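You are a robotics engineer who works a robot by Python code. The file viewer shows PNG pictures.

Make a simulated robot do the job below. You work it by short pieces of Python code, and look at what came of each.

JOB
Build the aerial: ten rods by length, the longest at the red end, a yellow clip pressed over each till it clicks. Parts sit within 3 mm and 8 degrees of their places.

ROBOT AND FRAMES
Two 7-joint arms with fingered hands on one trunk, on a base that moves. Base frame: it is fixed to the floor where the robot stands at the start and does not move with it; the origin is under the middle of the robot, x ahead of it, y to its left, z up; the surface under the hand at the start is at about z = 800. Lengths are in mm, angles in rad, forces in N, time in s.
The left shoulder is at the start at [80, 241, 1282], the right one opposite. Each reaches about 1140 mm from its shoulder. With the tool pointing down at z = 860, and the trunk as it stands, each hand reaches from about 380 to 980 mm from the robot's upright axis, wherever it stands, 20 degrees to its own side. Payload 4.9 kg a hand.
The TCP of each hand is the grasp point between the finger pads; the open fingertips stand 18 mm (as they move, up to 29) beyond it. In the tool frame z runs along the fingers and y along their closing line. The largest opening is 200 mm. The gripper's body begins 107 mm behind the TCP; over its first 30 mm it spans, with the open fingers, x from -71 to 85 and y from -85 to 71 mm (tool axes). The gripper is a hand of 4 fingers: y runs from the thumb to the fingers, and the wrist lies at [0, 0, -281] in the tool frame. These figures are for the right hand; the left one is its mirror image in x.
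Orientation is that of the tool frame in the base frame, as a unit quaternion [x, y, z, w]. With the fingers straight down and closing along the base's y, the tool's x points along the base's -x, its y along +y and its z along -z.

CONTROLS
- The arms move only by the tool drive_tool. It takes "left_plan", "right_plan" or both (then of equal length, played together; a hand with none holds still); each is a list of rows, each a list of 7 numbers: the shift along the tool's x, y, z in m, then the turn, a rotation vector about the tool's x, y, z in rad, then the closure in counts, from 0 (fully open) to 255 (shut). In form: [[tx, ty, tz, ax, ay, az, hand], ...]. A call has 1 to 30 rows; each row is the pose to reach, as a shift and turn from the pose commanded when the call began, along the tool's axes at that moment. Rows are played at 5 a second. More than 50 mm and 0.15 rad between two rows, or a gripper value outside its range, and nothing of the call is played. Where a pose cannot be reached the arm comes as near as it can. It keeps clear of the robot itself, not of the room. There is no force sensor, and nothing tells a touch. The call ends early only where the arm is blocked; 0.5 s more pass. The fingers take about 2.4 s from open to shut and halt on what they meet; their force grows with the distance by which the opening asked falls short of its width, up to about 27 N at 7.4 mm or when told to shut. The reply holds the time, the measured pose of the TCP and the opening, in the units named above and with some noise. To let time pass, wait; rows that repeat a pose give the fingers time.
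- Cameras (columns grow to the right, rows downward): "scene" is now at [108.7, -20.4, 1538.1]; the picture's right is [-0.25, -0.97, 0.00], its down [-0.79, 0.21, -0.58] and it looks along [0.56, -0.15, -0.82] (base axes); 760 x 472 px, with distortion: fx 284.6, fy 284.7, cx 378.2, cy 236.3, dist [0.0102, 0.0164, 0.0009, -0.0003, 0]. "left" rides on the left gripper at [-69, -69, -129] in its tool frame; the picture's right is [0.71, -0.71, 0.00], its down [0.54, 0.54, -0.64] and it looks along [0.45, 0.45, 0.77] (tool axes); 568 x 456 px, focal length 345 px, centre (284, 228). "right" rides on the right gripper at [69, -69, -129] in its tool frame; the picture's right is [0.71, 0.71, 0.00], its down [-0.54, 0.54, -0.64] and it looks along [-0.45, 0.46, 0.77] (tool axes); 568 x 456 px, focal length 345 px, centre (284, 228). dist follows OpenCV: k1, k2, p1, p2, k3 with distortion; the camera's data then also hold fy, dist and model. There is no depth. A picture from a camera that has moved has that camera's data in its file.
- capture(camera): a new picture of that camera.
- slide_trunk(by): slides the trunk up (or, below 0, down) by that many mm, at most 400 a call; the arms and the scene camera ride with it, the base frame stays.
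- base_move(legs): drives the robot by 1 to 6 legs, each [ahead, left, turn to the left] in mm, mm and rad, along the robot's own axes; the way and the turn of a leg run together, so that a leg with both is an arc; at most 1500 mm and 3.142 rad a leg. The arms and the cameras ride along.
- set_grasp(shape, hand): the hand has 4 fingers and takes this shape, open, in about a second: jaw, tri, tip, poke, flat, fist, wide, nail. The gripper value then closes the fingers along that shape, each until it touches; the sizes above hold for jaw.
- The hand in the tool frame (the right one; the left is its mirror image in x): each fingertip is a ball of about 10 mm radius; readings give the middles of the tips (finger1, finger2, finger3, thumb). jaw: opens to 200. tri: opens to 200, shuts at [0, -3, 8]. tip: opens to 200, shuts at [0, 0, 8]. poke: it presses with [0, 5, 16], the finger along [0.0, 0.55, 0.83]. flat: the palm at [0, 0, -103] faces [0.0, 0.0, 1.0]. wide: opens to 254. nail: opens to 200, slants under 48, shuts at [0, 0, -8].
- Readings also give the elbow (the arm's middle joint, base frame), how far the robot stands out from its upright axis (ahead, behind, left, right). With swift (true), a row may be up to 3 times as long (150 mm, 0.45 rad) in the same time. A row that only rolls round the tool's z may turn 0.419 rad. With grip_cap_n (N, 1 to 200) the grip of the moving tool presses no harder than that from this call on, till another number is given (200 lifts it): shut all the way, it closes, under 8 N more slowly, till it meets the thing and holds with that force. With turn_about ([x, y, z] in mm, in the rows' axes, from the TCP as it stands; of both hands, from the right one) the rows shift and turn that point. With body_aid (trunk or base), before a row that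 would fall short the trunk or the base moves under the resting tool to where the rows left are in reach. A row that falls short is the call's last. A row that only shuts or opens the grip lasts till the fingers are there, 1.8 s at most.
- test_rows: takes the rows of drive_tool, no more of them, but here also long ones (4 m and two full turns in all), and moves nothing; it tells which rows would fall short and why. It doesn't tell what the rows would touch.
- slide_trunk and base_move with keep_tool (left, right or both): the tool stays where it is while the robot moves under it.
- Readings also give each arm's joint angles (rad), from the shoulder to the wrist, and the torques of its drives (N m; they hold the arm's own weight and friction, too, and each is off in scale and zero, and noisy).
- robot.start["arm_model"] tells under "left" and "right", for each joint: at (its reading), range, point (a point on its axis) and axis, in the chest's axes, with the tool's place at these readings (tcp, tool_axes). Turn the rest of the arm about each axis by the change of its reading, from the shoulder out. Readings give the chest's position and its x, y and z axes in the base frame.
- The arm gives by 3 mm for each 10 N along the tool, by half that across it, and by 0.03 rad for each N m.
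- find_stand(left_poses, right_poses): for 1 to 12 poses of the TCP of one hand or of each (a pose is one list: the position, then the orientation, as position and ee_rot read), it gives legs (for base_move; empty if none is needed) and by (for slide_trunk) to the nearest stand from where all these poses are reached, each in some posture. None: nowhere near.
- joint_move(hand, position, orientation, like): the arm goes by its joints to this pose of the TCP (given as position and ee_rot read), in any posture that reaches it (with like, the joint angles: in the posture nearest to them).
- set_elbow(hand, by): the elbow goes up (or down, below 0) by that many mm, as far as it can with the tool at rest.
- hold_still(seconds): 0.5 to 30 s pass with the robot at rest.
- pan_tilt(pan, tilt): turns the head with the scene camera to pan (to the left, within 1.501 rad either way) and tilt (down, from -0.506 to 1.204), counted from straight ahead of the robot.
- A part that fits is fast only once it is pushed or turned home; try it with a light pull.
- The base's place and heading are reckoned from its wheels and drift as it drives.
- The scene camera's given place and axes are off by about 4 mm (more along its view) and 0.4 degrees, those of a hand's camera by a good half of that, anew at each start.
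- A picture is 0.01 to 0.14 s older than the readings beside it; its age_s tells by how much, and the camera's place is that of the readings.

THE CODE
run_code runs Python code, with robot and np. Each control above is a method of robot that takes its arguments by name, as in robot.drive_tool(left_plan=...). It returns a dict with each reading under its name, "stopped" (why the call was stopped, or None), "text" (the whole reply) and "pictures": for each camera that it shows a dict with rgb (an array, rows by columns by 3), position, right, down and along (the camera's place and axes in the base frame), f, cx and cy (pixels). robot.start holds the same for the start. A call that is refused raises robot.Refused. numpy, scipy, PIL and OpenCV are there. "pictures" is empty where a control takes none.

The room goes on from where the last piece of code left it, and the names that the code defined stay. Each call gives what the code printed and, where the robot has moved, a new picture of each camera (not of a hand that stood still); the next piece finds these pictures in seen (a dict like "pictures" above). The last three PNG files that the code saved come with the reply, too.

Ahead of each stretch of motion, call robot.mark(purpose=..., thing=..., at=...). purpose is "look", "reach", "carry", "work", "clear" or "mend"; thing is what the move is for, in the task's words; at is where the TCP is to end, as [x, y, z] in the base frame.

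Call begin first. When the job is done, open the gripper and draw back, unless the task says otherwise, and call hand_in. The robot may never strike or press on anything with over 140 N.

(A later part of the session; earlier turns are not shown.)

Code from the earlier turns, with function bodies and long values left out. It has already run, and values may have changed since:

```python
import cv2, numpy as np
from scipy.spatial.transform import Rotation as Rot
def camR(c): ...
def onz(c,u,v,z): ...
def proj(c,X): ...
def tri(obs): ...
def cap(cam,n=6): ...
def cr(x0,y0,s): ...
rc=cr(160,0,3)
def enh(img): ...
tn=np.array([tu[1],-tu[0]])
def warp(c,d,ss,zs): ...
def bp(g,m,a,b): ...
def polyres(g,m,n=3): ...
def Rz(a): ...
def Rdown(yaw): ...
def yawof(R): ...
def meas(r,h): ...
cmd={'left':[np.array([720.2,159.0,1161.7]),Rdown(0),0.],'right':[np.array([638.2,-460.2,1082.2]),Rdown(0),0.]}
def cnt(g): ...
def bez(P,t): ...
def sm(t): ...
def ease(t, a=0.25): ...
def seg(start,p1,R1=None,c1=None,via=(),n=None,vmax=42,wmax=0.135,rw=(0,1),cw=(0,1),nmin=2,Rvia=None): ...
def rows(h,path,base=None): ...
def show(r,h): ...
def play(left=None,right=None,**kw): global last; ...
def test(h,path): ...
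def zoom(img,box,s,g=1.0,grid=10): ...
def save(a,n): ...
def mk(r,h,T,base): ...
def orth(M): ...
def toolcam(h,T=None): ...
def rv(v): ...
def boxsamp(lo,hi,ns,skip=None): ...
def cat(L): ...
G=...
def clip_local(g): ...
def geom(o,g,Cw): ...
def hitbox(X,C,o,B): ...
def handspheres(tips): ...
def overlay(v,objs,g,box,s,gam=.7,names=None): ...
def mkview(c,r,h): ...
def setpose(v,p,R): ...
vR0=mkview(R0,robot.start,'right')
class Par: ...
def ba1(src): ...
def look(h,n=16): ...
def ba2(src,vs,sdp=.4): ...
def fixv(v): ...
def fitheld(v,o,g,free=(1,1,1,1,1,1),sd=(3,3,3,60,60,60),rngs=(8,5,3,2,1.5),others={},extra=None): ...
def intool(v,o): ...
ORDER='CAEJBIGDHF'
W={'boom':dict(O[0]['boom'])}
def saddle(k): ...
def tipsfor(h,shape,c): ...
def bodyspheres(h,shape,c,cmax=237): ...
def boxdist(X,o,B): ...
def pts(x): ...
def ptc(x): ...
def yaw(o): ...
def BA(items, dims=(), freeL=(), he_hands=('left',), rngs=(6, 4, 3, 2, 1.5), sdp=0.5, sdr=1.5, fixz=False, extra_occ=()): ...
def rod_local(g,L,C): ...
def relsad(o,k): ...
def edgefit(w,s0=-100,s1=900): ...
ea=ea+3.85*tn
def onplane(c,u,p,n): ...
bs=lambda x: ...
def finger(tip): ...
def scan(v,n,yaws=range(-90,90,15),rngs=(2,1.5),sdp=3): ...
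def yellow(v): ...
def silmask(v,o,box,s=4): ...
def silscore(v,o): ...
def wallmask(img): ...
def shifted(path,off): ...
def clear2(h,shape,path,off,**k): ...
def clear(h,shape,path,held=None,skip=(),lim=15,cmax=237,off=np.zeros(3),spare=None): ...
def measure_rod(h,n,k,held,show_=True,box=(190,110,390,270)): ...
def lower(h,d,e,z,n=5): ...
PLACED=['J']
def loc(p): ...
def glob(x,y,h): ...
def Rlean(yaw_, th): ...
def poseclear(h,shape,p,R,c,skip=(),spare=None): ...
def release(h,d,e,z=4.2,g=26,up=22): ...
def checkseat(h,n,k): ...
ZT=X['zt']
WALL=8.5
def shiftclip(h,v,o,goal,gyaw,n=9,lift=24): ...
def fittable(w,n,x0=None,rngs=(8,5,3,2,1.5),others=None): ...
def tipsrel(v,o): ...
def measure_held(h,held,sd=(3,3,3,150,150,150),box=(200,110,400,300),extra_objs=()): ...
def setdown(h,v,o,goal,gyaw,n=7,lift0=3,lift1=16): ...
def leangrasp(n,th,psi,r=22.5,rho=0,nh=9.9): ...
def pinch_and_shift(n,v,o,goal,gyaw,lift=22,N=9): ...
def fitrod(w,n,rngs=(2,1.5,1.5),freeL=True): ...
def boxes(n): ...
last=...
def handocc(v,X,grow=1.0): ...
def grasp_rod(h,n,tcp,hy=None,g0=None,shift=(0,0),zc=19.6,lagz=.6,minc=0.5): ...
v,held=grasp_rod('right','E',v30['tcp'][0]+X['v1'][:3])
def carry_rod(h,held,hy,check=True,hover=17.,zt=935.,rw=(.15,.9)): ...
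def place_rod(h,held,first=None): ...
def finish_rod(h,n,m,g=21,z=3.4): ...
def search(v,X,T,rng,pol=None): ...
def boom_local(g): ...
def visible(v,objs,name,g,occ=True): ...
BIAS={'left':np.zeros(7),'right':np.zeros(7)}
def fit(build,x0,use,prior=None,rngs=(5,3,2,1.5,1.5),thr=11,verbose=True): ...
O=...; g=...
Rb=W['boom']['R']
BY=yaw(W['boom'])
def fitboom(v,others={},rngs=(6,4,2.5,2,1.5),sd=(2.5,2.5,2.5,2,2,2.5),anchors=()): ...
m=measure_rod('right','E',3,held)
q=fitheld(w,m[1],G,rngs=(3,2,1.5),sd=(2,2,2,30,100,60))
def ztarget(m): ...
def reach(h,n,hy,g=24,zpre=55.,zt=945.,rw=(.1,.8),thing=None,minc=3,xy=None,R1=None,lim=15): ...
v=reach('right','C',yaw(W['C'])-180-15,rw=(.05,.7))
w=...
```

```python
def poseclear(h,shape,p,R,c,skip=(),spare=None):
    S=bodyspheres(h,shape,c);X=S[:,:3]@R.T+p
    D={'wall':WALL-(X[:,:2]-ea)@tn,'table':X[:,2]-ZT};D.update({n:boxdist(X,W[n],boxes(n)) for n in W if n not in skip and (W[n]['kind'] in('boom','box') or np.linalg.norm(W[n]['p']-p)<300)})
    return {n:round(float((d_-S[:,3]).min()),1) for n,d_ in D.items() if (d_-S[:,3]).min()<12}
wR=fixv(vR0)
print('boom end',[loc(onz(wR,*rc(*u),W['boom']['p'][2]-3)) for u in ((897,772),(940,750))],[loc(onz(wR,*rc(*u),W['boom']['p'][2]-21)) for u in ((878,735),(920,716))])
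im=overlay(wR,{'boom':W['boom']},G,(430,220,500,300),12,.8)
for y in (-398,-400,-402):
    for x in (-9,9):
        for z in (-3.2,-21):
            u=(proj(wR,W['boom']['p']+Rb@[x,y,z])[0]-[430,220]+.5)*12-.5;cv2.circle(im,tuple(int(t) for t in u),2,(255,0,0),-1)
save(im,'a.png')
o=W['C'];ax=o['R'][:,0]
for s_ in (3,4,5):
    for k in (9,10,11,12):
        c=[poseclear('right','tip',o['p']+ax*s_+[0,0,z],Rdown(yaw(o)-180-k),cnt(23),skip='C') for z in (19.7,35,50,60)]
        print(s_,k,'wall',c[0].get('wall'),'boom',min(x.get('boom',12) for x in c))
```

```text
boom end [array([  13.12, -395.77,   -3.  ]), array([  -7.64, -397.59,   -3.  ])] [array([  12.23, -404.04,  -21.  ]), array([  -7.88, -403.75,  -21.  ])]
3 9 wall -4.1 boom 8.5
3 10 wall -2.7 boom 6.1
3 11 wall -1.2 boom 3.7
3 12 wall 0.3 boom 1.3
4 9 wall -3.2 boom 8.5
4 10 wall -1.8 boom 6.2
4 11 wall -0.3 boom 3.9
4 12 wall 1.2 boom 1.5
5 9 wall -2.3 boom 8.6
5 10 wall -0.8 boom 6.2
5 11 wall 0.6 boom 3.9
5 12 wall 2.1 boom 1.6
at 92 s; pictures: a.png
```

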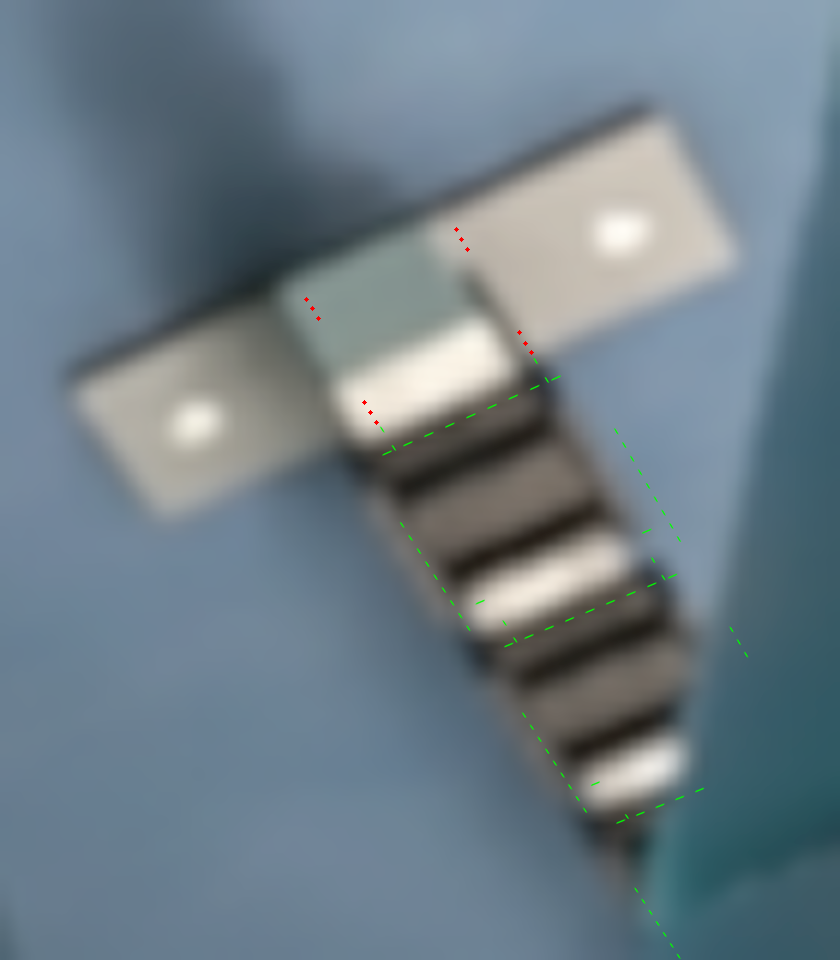

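```python
import inspect
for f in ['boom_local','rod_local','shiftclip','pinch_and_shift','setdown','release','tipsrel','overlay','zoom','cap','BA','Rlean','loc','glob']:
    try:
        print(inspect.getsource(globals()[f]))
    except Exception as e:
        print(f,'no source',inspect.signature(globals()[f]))
for n,o in W.items():
    print(n,o['kind'],np.round(loc(o['p']),1),round(yaw(o)-BY,1),o.get('L'))
s=cap('scene',8);save(zoom(s['rgb'] if isinstance(s,dict) else s,(200,60,560,260),4),'s.png')
```

```text
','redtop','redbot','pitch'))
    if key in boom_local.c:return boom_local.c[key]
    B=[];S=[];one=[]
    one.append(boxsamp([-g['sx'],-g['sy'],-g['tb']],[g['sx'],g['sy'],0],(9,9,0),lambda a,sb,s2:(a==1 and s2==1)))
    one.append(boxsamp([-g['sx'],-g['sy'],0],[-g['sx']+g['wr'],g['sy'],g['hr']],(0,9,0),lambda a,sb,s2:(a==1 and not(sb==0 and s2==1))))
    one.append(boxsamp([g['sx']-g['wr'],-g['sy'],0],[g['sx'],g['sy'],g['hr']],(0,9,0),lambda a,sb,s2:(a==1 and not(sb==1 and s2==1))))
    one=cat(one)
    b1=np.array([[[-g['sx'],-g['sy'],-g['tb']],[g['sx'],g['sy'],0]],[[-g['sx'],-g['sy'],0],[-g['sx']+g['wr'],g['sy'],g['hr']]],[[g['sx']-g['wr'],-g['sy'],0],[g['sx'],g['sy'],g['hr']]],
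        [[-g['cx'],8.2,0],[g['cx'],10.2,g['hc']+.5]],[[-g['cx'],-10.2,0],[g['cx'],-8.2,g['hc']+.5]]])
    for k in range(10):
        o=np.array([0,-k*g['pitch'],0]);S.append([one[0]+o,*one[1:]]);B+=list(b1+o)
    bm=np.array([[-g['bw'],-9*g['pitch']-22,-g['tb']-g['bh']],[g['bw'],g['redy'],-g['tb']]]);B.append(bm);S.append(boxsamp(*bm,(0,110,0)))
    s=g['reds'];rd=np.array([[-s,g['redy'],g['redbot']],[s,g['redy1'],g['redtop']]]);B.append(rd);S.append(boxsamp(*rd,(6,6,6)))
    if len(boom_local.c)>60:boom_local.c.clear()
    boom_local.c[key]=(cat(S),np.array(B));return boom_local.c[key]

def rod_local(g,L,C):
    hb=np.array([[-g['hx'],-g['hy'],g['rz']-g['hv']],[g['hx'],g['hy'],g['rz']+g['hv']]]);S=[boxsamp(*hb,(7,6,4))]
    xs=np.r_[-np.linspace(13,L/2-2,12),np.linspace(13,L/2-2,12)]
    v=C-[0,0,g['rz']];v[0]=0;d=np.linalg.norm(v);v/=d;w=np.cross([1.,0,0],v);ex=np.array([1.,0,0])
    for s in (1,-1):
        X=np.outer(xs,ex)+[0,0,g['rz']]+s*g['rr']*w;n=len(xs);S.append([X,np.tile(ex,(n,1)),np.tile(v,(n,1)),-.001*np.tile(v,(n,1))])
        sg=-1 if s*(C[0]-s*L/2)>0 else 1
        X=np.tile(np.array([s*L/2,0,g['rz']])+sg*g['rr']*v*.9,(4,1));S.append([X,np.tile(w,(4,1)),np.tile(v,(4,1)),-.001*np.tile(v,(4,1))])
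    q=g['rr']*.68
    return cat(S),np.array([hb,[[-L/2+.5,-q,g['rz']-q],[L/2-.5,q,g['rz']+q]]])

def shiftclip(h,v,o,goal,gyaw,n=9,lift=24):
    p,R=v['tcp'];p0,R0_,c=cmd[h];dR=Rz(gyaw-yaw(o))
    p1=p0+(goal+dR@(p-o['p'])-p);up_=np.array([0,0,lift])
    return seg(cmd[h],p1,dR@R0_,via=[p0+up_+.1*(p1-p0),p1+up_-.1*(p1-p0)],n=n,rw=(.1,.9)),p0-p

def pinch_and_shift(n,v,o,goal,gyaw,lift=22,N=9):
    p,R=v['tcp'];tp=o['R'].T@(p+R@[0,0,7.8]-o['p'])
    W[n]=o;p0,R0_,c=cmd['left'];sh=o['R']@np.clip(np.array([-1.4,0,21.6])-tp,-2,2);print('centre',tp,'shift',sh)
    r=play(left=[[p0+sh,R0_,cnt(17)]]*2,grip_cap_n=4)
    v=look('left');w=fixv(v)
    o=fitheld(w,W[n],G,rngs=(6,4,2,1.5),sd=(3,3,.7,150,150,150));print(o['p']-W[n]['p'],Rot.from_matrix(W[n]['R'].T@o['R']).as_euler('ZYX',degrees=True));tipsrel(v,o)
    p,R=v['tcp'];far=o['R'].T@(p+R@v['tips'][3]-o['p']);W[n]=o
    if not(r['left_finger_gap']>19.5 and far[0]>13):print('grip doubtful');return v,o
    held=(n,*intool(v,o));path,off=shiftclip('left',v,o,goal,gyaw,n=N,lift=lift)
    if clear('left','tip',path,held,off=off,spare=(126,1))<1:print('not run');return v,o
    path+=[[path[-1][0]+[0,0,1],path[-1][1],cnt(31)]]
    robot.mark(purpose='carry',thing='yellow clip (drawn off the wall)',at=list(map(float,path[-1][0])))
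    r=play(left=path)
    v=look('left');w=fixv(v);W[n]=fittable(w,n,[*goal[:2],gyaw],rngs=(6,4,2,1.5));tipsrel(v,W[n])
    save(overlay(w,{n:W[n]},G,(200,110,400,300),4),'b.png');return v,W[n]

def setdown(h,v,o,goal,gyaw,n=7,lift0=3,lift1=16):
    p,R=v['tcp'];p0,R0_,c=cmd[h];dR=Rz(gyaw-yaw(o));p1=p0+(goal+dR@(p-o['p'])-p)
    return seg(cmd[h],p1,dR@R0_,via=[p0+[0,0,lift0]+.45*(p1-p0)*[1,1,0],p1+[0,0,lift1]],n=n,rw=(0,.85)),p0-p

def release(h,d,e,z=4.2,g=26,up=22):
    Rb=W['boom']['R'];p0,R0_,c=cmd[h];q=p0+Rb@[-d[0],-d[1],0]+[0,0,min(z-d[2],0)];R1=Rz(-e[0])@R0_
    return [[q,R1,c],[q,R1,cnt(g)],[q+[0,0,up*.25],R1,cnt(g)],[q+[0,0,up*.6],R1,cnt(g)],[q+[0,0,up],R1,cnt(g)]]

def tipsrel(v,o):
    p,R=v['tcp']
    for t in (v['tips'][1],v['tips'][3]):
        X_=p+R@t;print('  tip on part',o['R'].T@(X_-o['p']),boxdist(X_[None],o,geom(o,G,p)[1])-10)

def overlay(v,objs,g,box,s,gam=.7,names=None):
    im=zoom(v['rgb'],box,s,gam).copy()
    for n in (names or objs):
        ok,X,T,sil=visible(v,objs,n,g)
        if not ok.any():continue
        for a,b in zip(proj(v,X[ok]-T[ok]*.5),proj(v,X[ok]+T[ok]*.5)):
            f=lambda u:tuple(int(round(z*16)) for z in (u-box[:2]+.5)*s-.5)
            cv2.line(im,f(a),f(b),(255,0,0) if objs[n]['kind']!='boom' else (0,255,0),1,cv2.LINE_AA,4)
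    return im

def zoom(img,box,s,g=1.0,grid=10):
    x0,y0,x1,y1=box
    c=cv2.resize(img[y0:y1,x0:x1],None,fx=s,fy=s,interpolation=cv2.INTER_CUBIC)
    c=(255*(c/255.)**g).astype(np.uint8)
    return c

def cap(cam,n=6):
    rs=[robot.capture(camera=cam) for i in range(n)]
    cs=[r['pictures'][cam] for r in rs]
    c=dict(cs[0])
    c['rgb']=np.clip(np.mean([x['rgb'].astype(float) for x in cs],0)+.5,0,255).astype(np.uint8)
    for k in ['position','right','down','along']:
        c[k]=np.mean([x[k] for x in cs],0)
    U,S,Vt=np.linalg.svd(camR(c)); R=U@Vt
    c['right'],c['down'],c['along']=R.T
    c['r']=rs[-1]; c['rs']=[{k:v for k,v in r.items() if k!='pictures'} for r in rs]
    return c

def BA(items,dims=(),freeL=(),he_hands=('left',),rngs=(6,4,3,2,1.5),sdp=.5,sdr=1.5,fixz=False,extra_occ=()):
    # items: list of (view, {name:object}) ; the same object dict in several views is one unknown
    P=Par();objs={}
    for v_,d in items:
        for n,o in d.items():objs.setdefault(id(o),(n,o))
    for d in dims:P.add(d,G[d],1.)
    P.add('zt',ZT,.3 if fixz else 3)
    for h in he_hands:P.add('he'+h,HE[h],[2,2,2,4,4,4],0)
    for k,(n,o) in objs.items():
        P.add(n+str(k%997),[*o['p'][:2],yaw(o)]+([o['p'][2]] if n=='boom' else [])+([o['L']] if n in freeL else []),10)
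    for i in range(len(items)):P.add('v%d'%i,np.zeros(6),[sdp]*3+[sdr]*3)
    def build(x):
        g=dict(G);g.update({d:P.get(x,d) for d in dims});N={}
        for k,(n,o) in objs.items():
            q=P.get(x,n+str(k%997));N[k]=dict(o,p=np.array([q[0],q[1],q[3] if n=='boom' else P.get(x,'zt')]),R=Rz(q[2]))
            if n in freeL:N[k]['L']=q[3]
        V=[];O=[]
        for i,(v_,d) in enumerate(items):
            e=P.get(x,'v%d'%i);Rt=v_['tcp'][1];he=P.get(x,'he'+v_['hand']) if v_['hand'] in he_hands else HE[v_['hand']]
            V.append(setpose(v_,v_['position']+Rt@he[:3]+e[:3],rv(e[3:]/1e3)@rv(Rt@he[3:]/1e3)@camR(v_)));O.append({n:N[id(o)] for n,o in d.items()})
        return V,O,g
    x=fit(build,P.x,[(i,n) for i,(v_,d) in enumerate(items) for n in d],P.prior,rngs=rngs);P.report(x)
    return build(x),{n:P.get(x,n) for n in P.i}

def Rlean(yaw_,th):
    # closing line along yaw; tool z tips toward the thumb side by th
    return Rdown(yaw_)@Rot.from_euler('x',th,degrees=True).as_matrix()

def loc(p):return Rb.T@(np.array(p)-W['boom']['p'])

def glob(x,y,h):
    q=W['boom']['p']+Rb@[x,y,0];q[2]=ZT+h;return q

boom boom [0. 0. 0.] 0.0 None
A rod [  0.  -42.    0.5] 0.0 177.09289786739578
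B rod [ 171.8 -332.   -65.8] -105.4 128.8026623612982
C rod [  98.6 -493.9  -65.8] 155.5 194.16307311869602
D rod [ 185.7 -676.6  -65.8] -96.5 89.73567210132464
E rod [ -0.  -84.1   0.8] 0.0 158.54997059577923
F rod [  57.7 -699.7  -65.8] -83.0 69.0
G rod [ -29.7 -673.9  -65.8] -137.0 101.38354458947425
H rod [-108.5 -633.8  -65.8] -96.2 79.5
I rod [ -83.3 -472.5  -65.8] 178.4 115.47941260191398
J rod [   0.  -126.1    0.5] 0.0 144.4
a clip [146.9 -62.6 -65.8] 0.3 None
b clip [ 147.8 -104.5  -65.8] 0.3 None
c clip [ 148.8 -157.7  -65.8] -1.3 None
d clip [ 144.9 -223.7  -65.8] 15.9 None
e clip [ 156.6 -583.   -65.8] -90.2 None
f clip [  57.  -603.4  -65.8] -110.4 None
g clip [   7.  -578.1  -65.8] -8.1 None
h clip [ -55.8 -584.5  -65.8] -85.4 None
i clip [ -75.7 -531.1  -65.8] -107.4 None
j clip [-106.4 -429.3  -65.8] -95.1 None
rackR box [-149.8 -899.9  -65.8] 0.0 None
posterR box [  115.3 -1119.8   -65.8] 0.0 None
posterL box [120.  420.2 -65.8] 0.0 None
at 92 s; pictures: s.png
```

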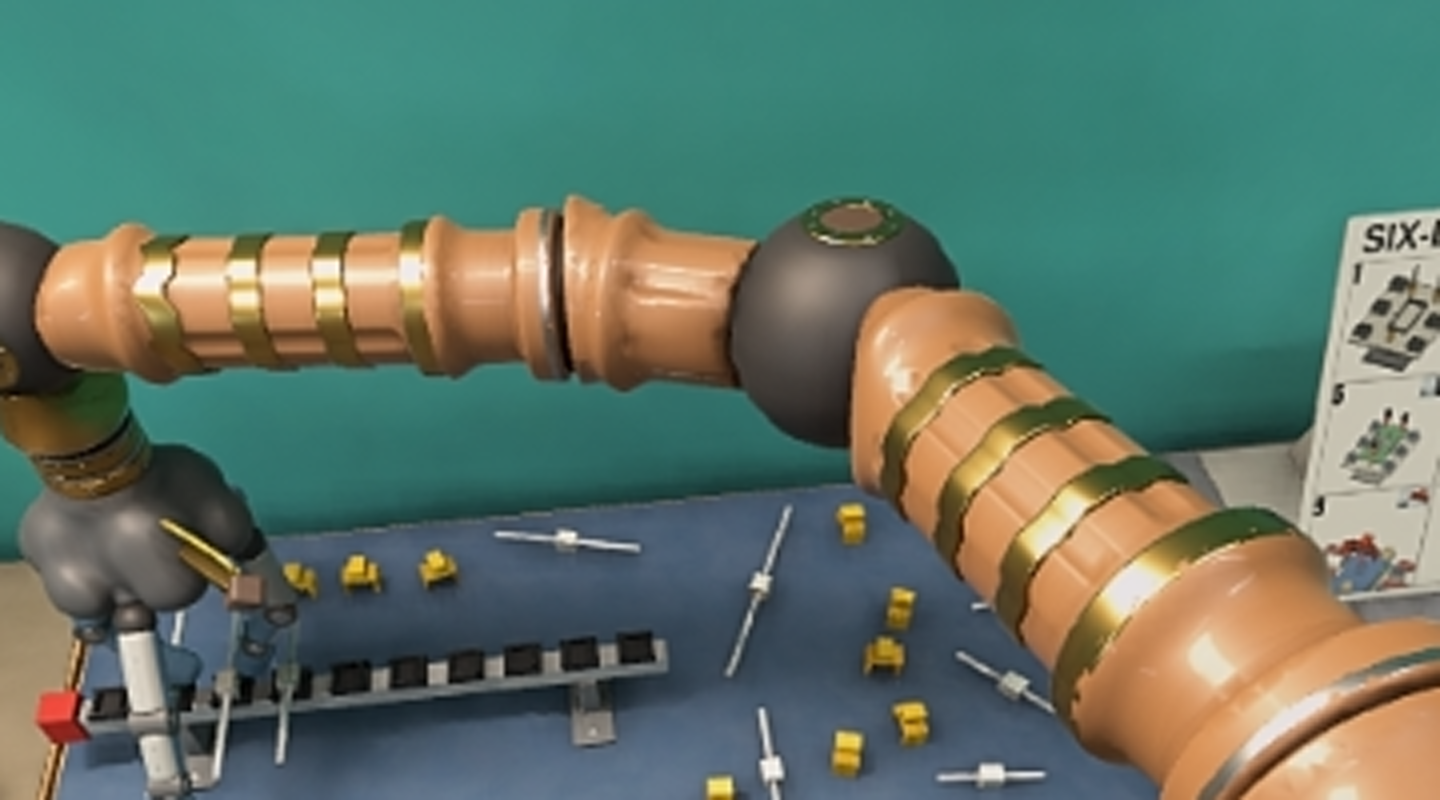

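```python
o=W['C'];u=-o['R'][:,0];print(Rb.T@u)
P1=o['p']-26*u
for z in (55,19):print(poseclear('right','tip',P1+[0,0,z],Rdown(BY-24.5),cnt(21)))
print(poseclear('right','tip',P1-25*u+[0,0,19],Rdown(BY-24.5),cnt(21),skip=('C',)))
v=reach('right','C',BY-24.5,g=21,zpre=52,xy=P1[:2])
if v:
    w=fixv(v);q=fittable(w,'C');save(overlay(w,{'C':q,'boom':W['boom'],'e':W['e'],'I':W['I'],'B':W['B'],'f':W['f'],'g':W['g']},G,(0,0,568,456),2.5),'a.png')
```

```text
[ 0.91 -0.41  0.  ]
{'wall': 5.8}
{'wall': 5.8, 'table': 1.0, 'C': 9.0}
{'table': 1.0, 'j': 9.3}
right rows 14 clearance {'E': (11.7, 0, (0, 20, 8)), 'J': (12.5, 0, (0, -20, 8)), 'wall': (5.8, 13, (-146, 0, -11))}
right t 95.6 stop None pos [ 690.9 -205.5  853.4] res [-1.21 -0.4   0.47] rot res(mrad) [-3.31  3.01  2.22] gap 21.4 cnt 228.2
  tips [[145.5, -1.3, -12.9], [-0.4, 19.9, 8.8], [-145.9, -0.8, -12.3], [0.4, -20.4, 8.0]] q [0.782, 1.335, -1.676, 1.717, 1.318, -1.504, -0.068] tau [-3.09, 29.97, 17.53, 3.09, -0.14, -0.26, 0.11] chest [5.6, 1.8, 1283.0]
view 38 given cam in tool [2.25 0.09 0.66] base [-1.87  1.24 -0.66] rot [-1.59 -5.28  2.15]
  fit: [(0, 'C', 56, 0.11)]
C [ 713.7  -218.22  148.53] local [  98.75 -492.96] 155.5
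at 96 s; pictures: scene, right, a.png
```

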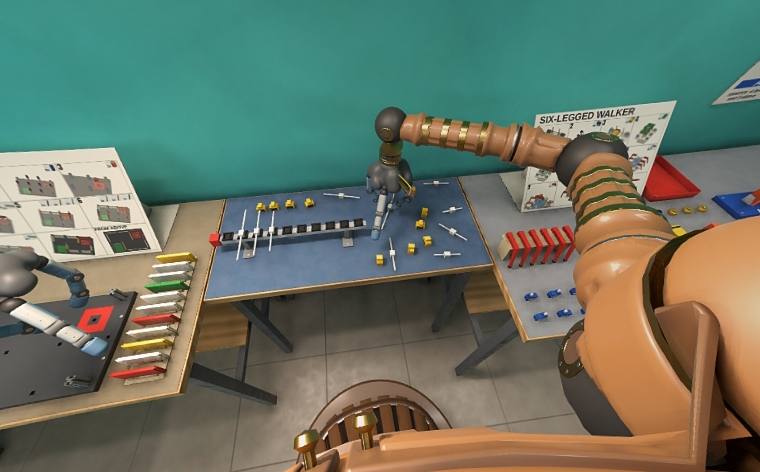

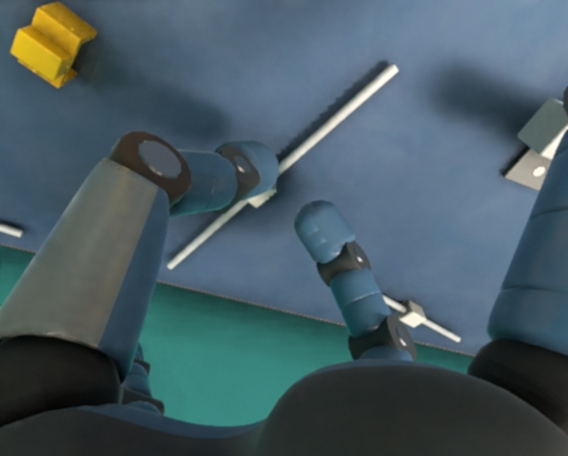

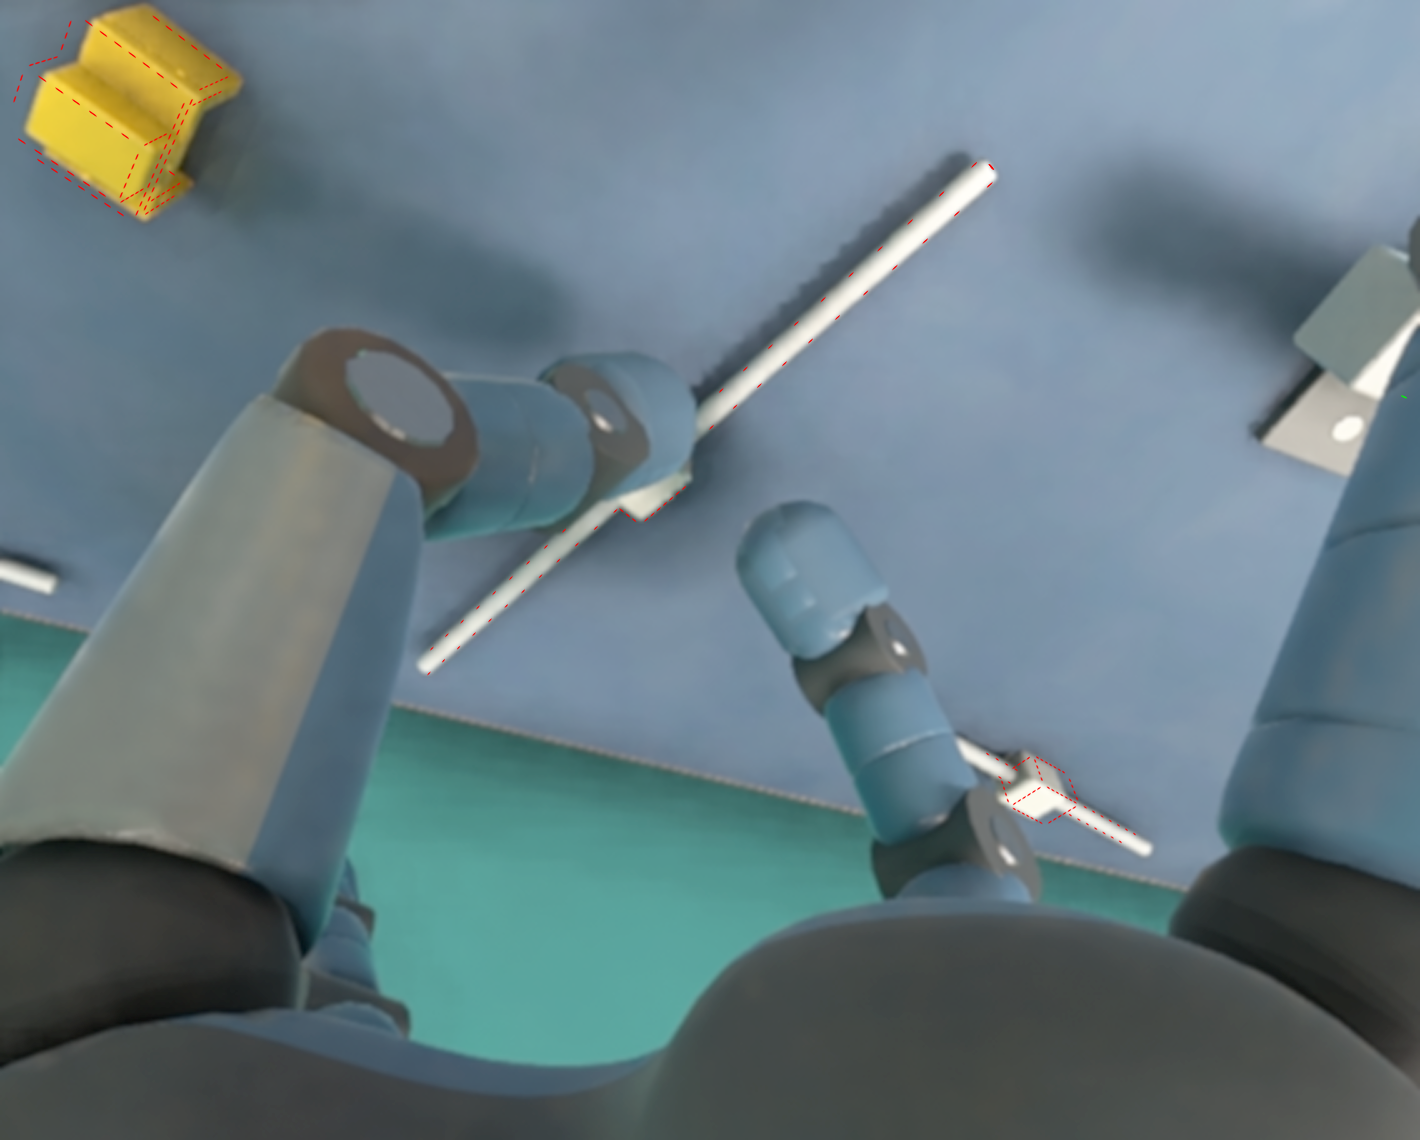

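```python
W['C']=q
(V_,O_,g_),x_=BA([(v,{n:W[n] for n in 'CfB'})],he_hands=(),rngs=(8,5,3,2,1.5))
for n,o in O_[0].items():print(n,loc(o['p']),yaw(o)-BY)
save(overlay(V_[0],O_[0],G,(0,0,568,400),2.5),'a.png')
print(G)
```

```text
fit: [(0, 'C', 61, 0.09), (0, 'f', 81, 0.18), (0, 'B', 61, 0.12)]
   zt [798.57] +- [0.6]
   C323 [ 714.15 -217.52  148.54] +- [0.56 0.6  0.1 ]
   f792 [ 659.61 -321.64 -117.8 ] +- [0.56 0.6  0.35]
   B630 [ 806.24  -71.12 -112.71] +- [0.77 0.83 0.28]
   v0 [-0.    0.    0.07 -0.65  0.    0.02] +- [0.5  0.5  0.49 1.46 1.43 1.5 ]
C [  99.11 -492.22  -68.14] 155.49399301706015
f [  57.57 -602.17  -68.14] -110.85006896800367
B [ 172.8  -335.75  -68.14] -105.75594623444525
{'pitch': np.float64(42.0368817344827), 'sx': np.float64(12.353422595545098), 'sy': np.float64(14.000136441085662), 'tb': np.float64(3.205022368945106), 'hr': np.float64(4.893622003951534), 'wr': 1.8, 'cy0': 7.5, 'cy1': 10.6, 'cx': 9.2, 'hc': 5.8, 'bw': np.float64(8.94114878455586), 'bh': np.float64(17.664992761167287), 'redy': np.float64(23.15902447993519), 'reds': np.float64(12.240410543107746), 'redz': np.float64(-11.641925805926498), 'hx': np.float64(8.730948550480537), 'hy': np.float64(7.069208293107705), 'hh': 13.8, 'rr': np.float64(2.3841638931148017), 'rz': 7.0, 'kx': np.float64(9.053456044084518), 'ky': np.float64(13.841409425498234), 'kt': 3.0, 'kh': np.float64(17.226838582688604), 'nx': np.float64(8.811455875405914), 'ny': 6.0, 'nh': np.float64(26.9804191513746), 'lt': np.float64(3.1873749693135456), 'hv': 6.0, 'redy1': np.float64(48.534902046873924), 'redtop': np.float64(4.330217652473985), 'redbot': np.float64(-25.00302172772818)}
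at 96 s; pictures: a.png
```

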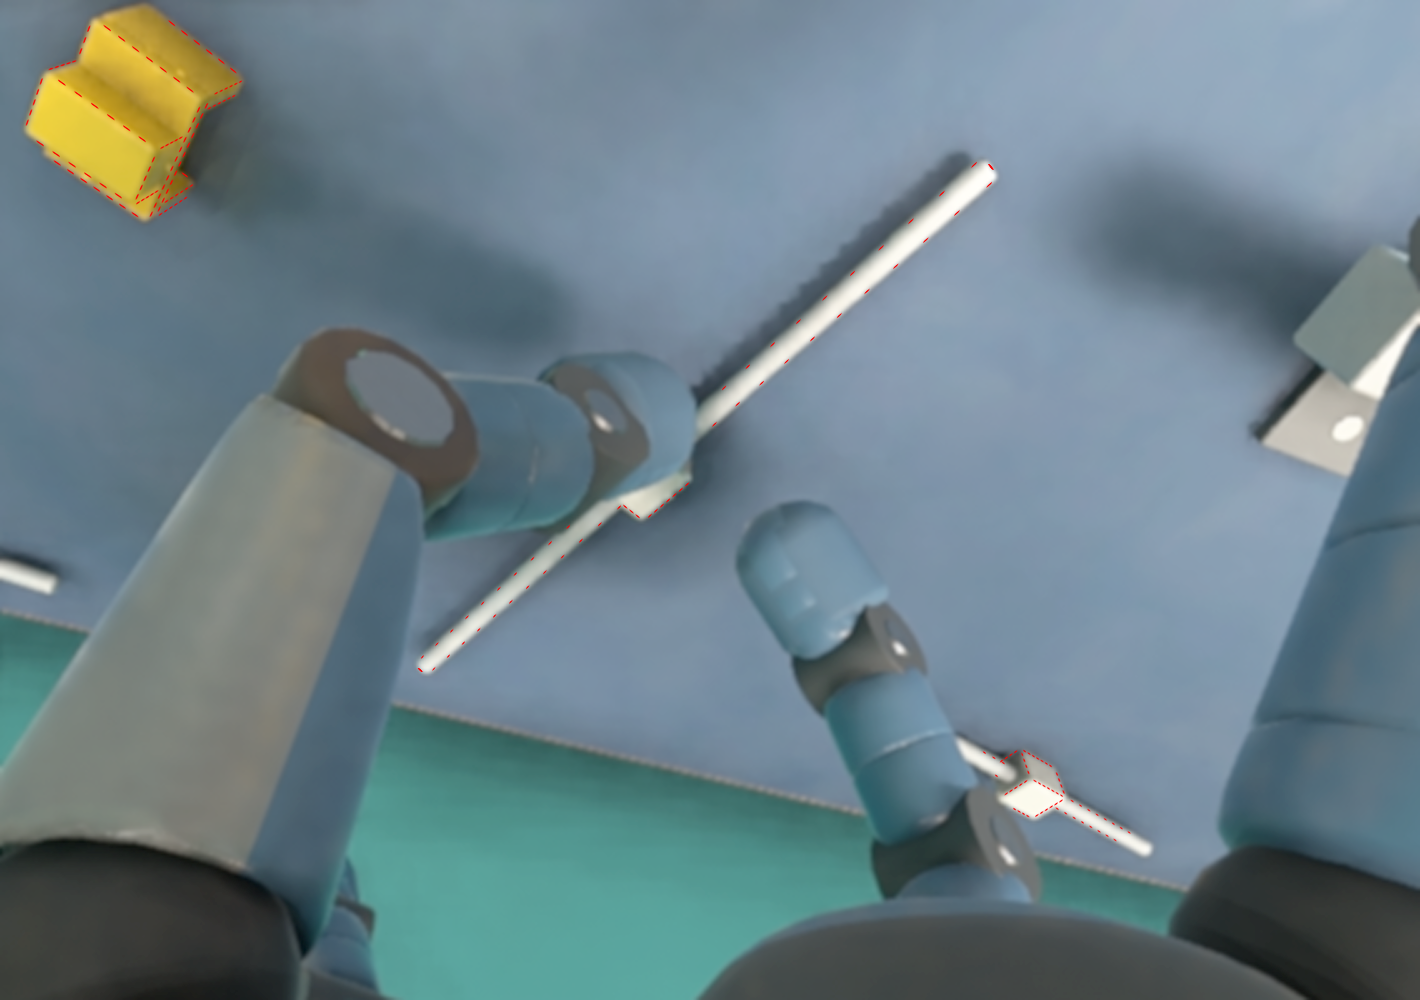

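```python
def prefit(v,names,rngs=(8,5,3,2,1.5),box=(0,0,568,400),s=2.5):
    (V_,O_,g_),x_=BA([(v,{n:W[n] for n in names})],he_hands=(),rngs=rngs)
    dz=ZT-float(np.ravel(x_['zt'])[0])
    for n,o in O_[0].items():print(n,'shift',(o['p']-W[n]['p'])[:2],round(yaw(o)-yaw(W[n]),1),'local',loc(o['p'])[:2],round(yaw(o)-BY,1))
    save(overlay(V_[0],O_[0],G,box,s),'a.png')
    return {n:dict(o,p=np.r_[o['p'][:2],ZT]) for n,o in O_[0].items()},v['tcp'][0]+[0,0,dz]
N_,tcp=prefit(v,'CfB');W.update(N_)
o=W['C'];u=-o['R'][:,0];off=cmd['right'][0]-tcp;print(off)
P1=o['p']-26*u+[0,0,19.2]
path=seg(cmd['right'],P1+off,Rdown(yaw(o)-180),cnt(12),via=[P1+off+[0,0,20]],n=5,rw=(0,.6),cw=(0,.8))
path+=[[path[-1][0],path[-1][1],cnt(1)]]
path+=seg(path[-1],P1+off-26*u,n=5)
if clear('right','tip',path,off=off,skip=('C',))>2:
    robot.mark(purpose='reach',thing='longest rod (to draw it off the wall)',at=list(map(float,P1)))
    r=play(right=path[:6],grip_cap_n=4)
    v=look('right',10);print(v['tips'])
```

```text
fit: [(0, 'C', 61, 0.09), (0, 'f', 81, 0.18), (0, 'B', 61, 0.12)]
   zt [798.57] +- [0.6]
   C323 [ 714.15 -217.52  148.54] +- [0.56 0.6  0.1 ]
   f792 [ 659.61 -321.64 -117.8 ] +- [0.56 0.6  0.35]
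   B630 [ 806.24  -71.12 -112.71] +- [0.77 0.83 0.28]
   v0 [-0.    0.    0.07 -0.65  0.    0.02] +- [0.5  0.5  0.49 1.46 1.43 1.5 ]
C shift [0.45 0.69] 0.0 local [  99.11 -492.22] 155.5
f shift [0.7  1.18] -0.4 local [  57.57 -602.17] -110.9
B shift [ 0.49 -3.84] -0.3 local [ 172.8  -335.75] -105.8
[ 1.21  0.4  -2.83]
right rows 11 clearance {'wall': (5.3, 5, (-146, 0, -11)), 'table': (1.2, 4, (0, 17, 8)), 'j': (10.3, 10, (146, 0, -11))}
right t 97.9 stop None pos [ 691.2 -202.   818.1] res [-1.98  1.55  0.8 ] rot res(mrad) [-1.92  0.54  2.33] gap 0.0 cnt 253.7
  tips [[142.1, 0.6, -10.6], [-0.1, 9.4, 8.6], [-141.6, 0.1, -9.6], [0.1, -10.0, 7.2]] q [0.775, 1.292, -1.705, 1.686, 1.272, -1.473, -0.08] tau [-2.03, 29.02, 15.07, 1.3, -0.17, -0.42, 0.0] chest [5.4, 2.1, 1282.9]
view 39 given cam in tool [ 1.35 -1.15 -2.6 ] base [-1.76 -0.28  2.6 ] rot [-1.79 -1.25  1.18]
[[142.1, 0.6, -10.6], [-0.1, 9.4, 8.6], [-141.6, 0.1, -9.6], [0.1, -10.0, 7.2]]
at 98 s; pictures: scene, right, a.png
```

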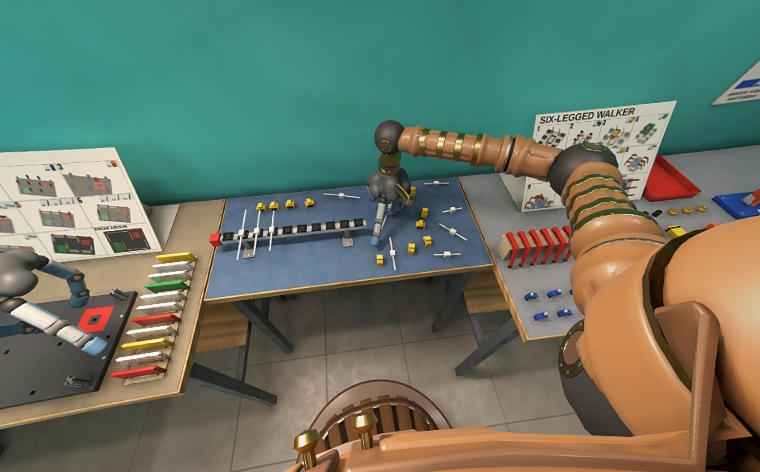

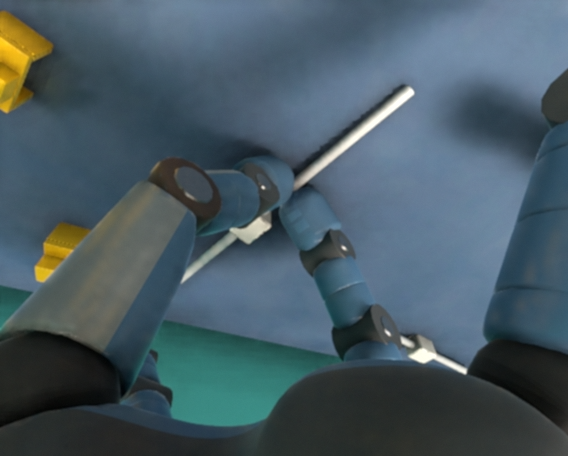

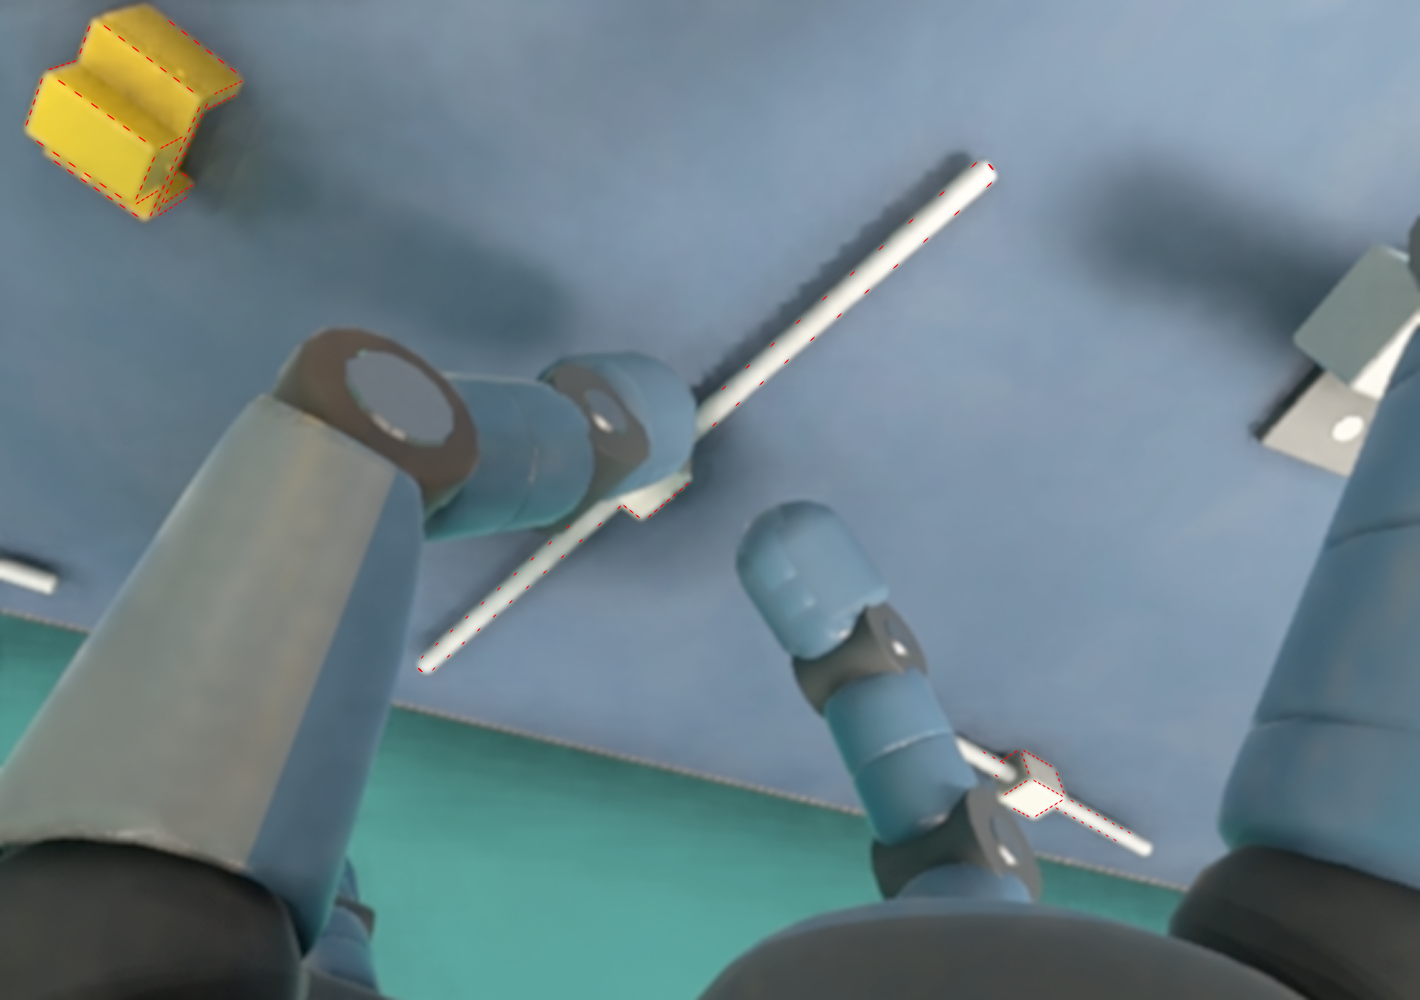

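```python
w=fixv(v);q=fitheld(w,W['C'],G,rngs=(7,4,2,1.5),sd=(3,3,3,40,100,100));print('moved',q['p']-W['C']['p'],Rot.from_matrix(W['C']['R'].T@q['R']).as_euler('ZYX',degrees=True),'in tool',intool(v,q)[0]);tipsrel(v,q)
save(overlay(w,{'C':q},G,(170,70,430,290),5,.8),'a.png')
```

```text
fit: [(0, 'o', 52, 0.13)]
moved [-0.27  0.4  -2.28] [-3.55  6.74 -0.45] in tool [-27.23  -1.09  19.47]
  tip on part [26.29 -8.85 13.95] [-1.02]
  tip on part [25.09 10.51 15.41] [1.18]
at 98 s; pictures: a.png
```

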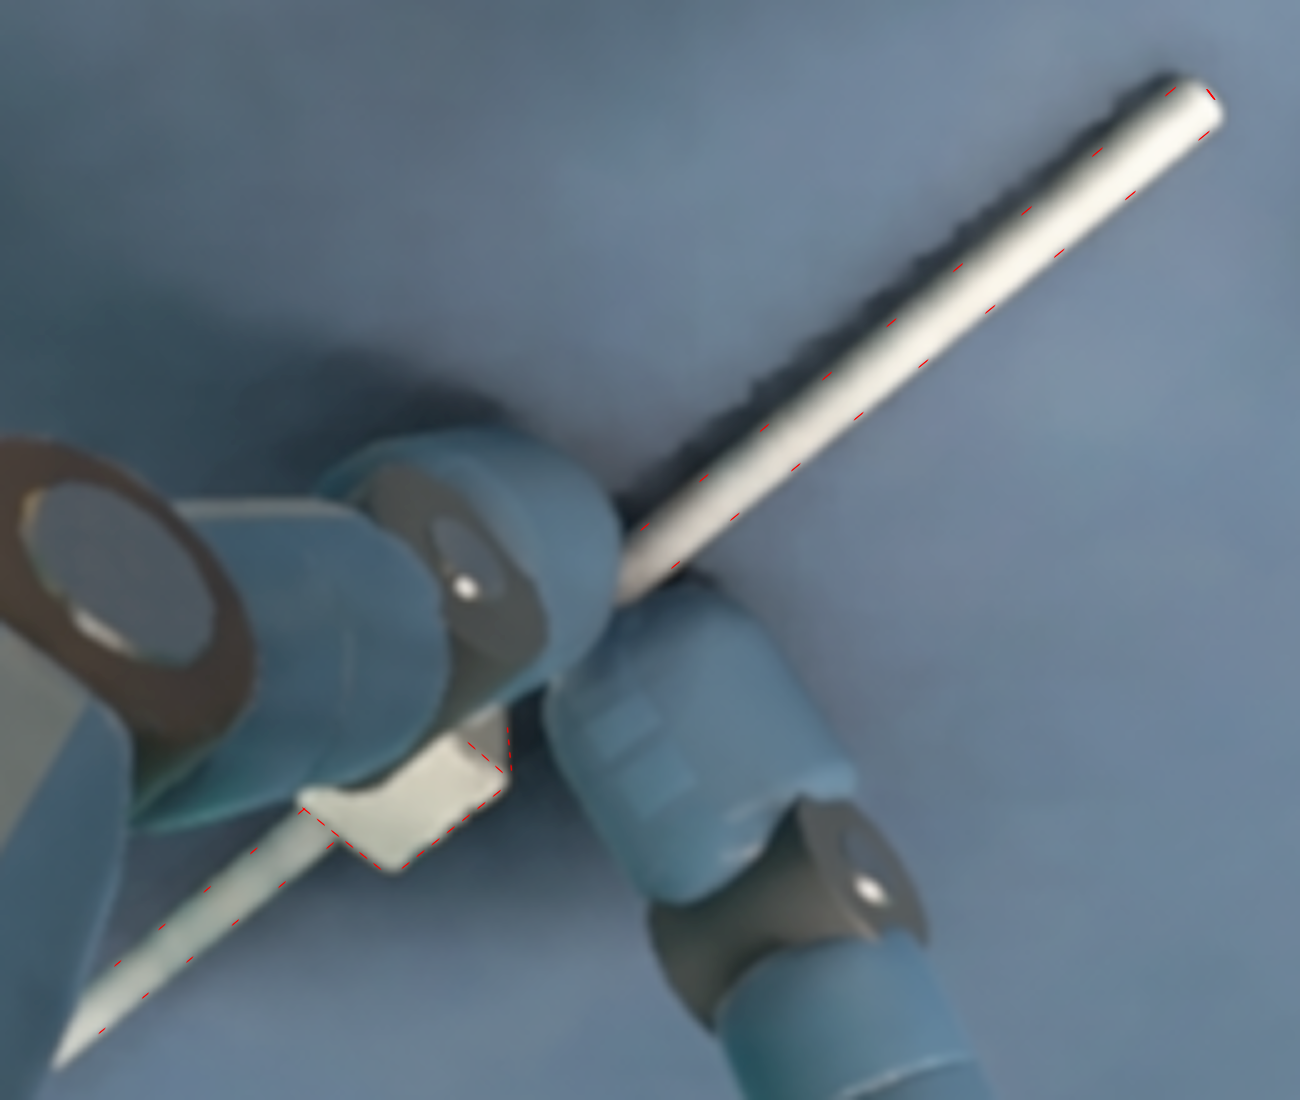

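```python
p0,R0_,c=cmd['right']
path=seg(cmd['right'],p0-27*u,n=5)
path+=[[path[-1][0]+[0,0,1.],path[-1][1],cnt(23)]]
robot.mark(purpose='carry',thing='longest rod (drawn off the wall)',at=list(map(float,path[-1][0])))
r=play(right=path,grip_cap_n=4)
v=look('right',14);old=W['C'];W['C']=dict(old,p=old['p']-27*u)
N_,tcp=prefit(v,'C',box=(120,40,480,330),s=4);print(tcp-v['tcp'][0]);tipsrel(v,N_['C'])
```

```text
right t 100.6 stop None pos [ 668.9 -189.4  819.2] res [-1.25  0.06  0.9 ] rot res(mrad) [-3.31  3.01  2.33] gap 23.0 cnt 225.7
  tips [[143.6, 0.8, -11.3], [0.2, 21.1, 8.1], [-144.9, 0.5, -12.2], [0.2, -21.4, 7.9]] q [0.784, 1.293, -1.721, 1.756, 1.264, -1.482, -0.016] tau [-3.08, 28.71, 16.9, 2.6, -0.08, -0.24, 0.15] chest [4.9, 1.5, 1281.4]
view 40 given cam in tool [ 2.96 -1.06 -1.83] base [-3.07  0.64  1.84] rot [-1.57 -5.47  0.37]
  fit: [(0, 'C', 92, 0.18)]
   zt [797.44] +- [0.56]
   C275 [ 692.26 -204.35  146.26] +- [0.56 0.57 0.11]
   v0 [-0.    0.    0.1   0.17  0.    0.01] +- [0.5  0.5  0.49 1.49 1.49 1.5 ]
C shift [ 1.14 -0.92] -2.3 local [  75.78 -481.79] 153.2
[0.   0.   3.48]
  tip on part [ 28.82 -20.49  10.08] [8.93]
  tip on part [27.03 21.97 10.47] [10.43]
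at 101 s; pictures: scene, right, a.png
```

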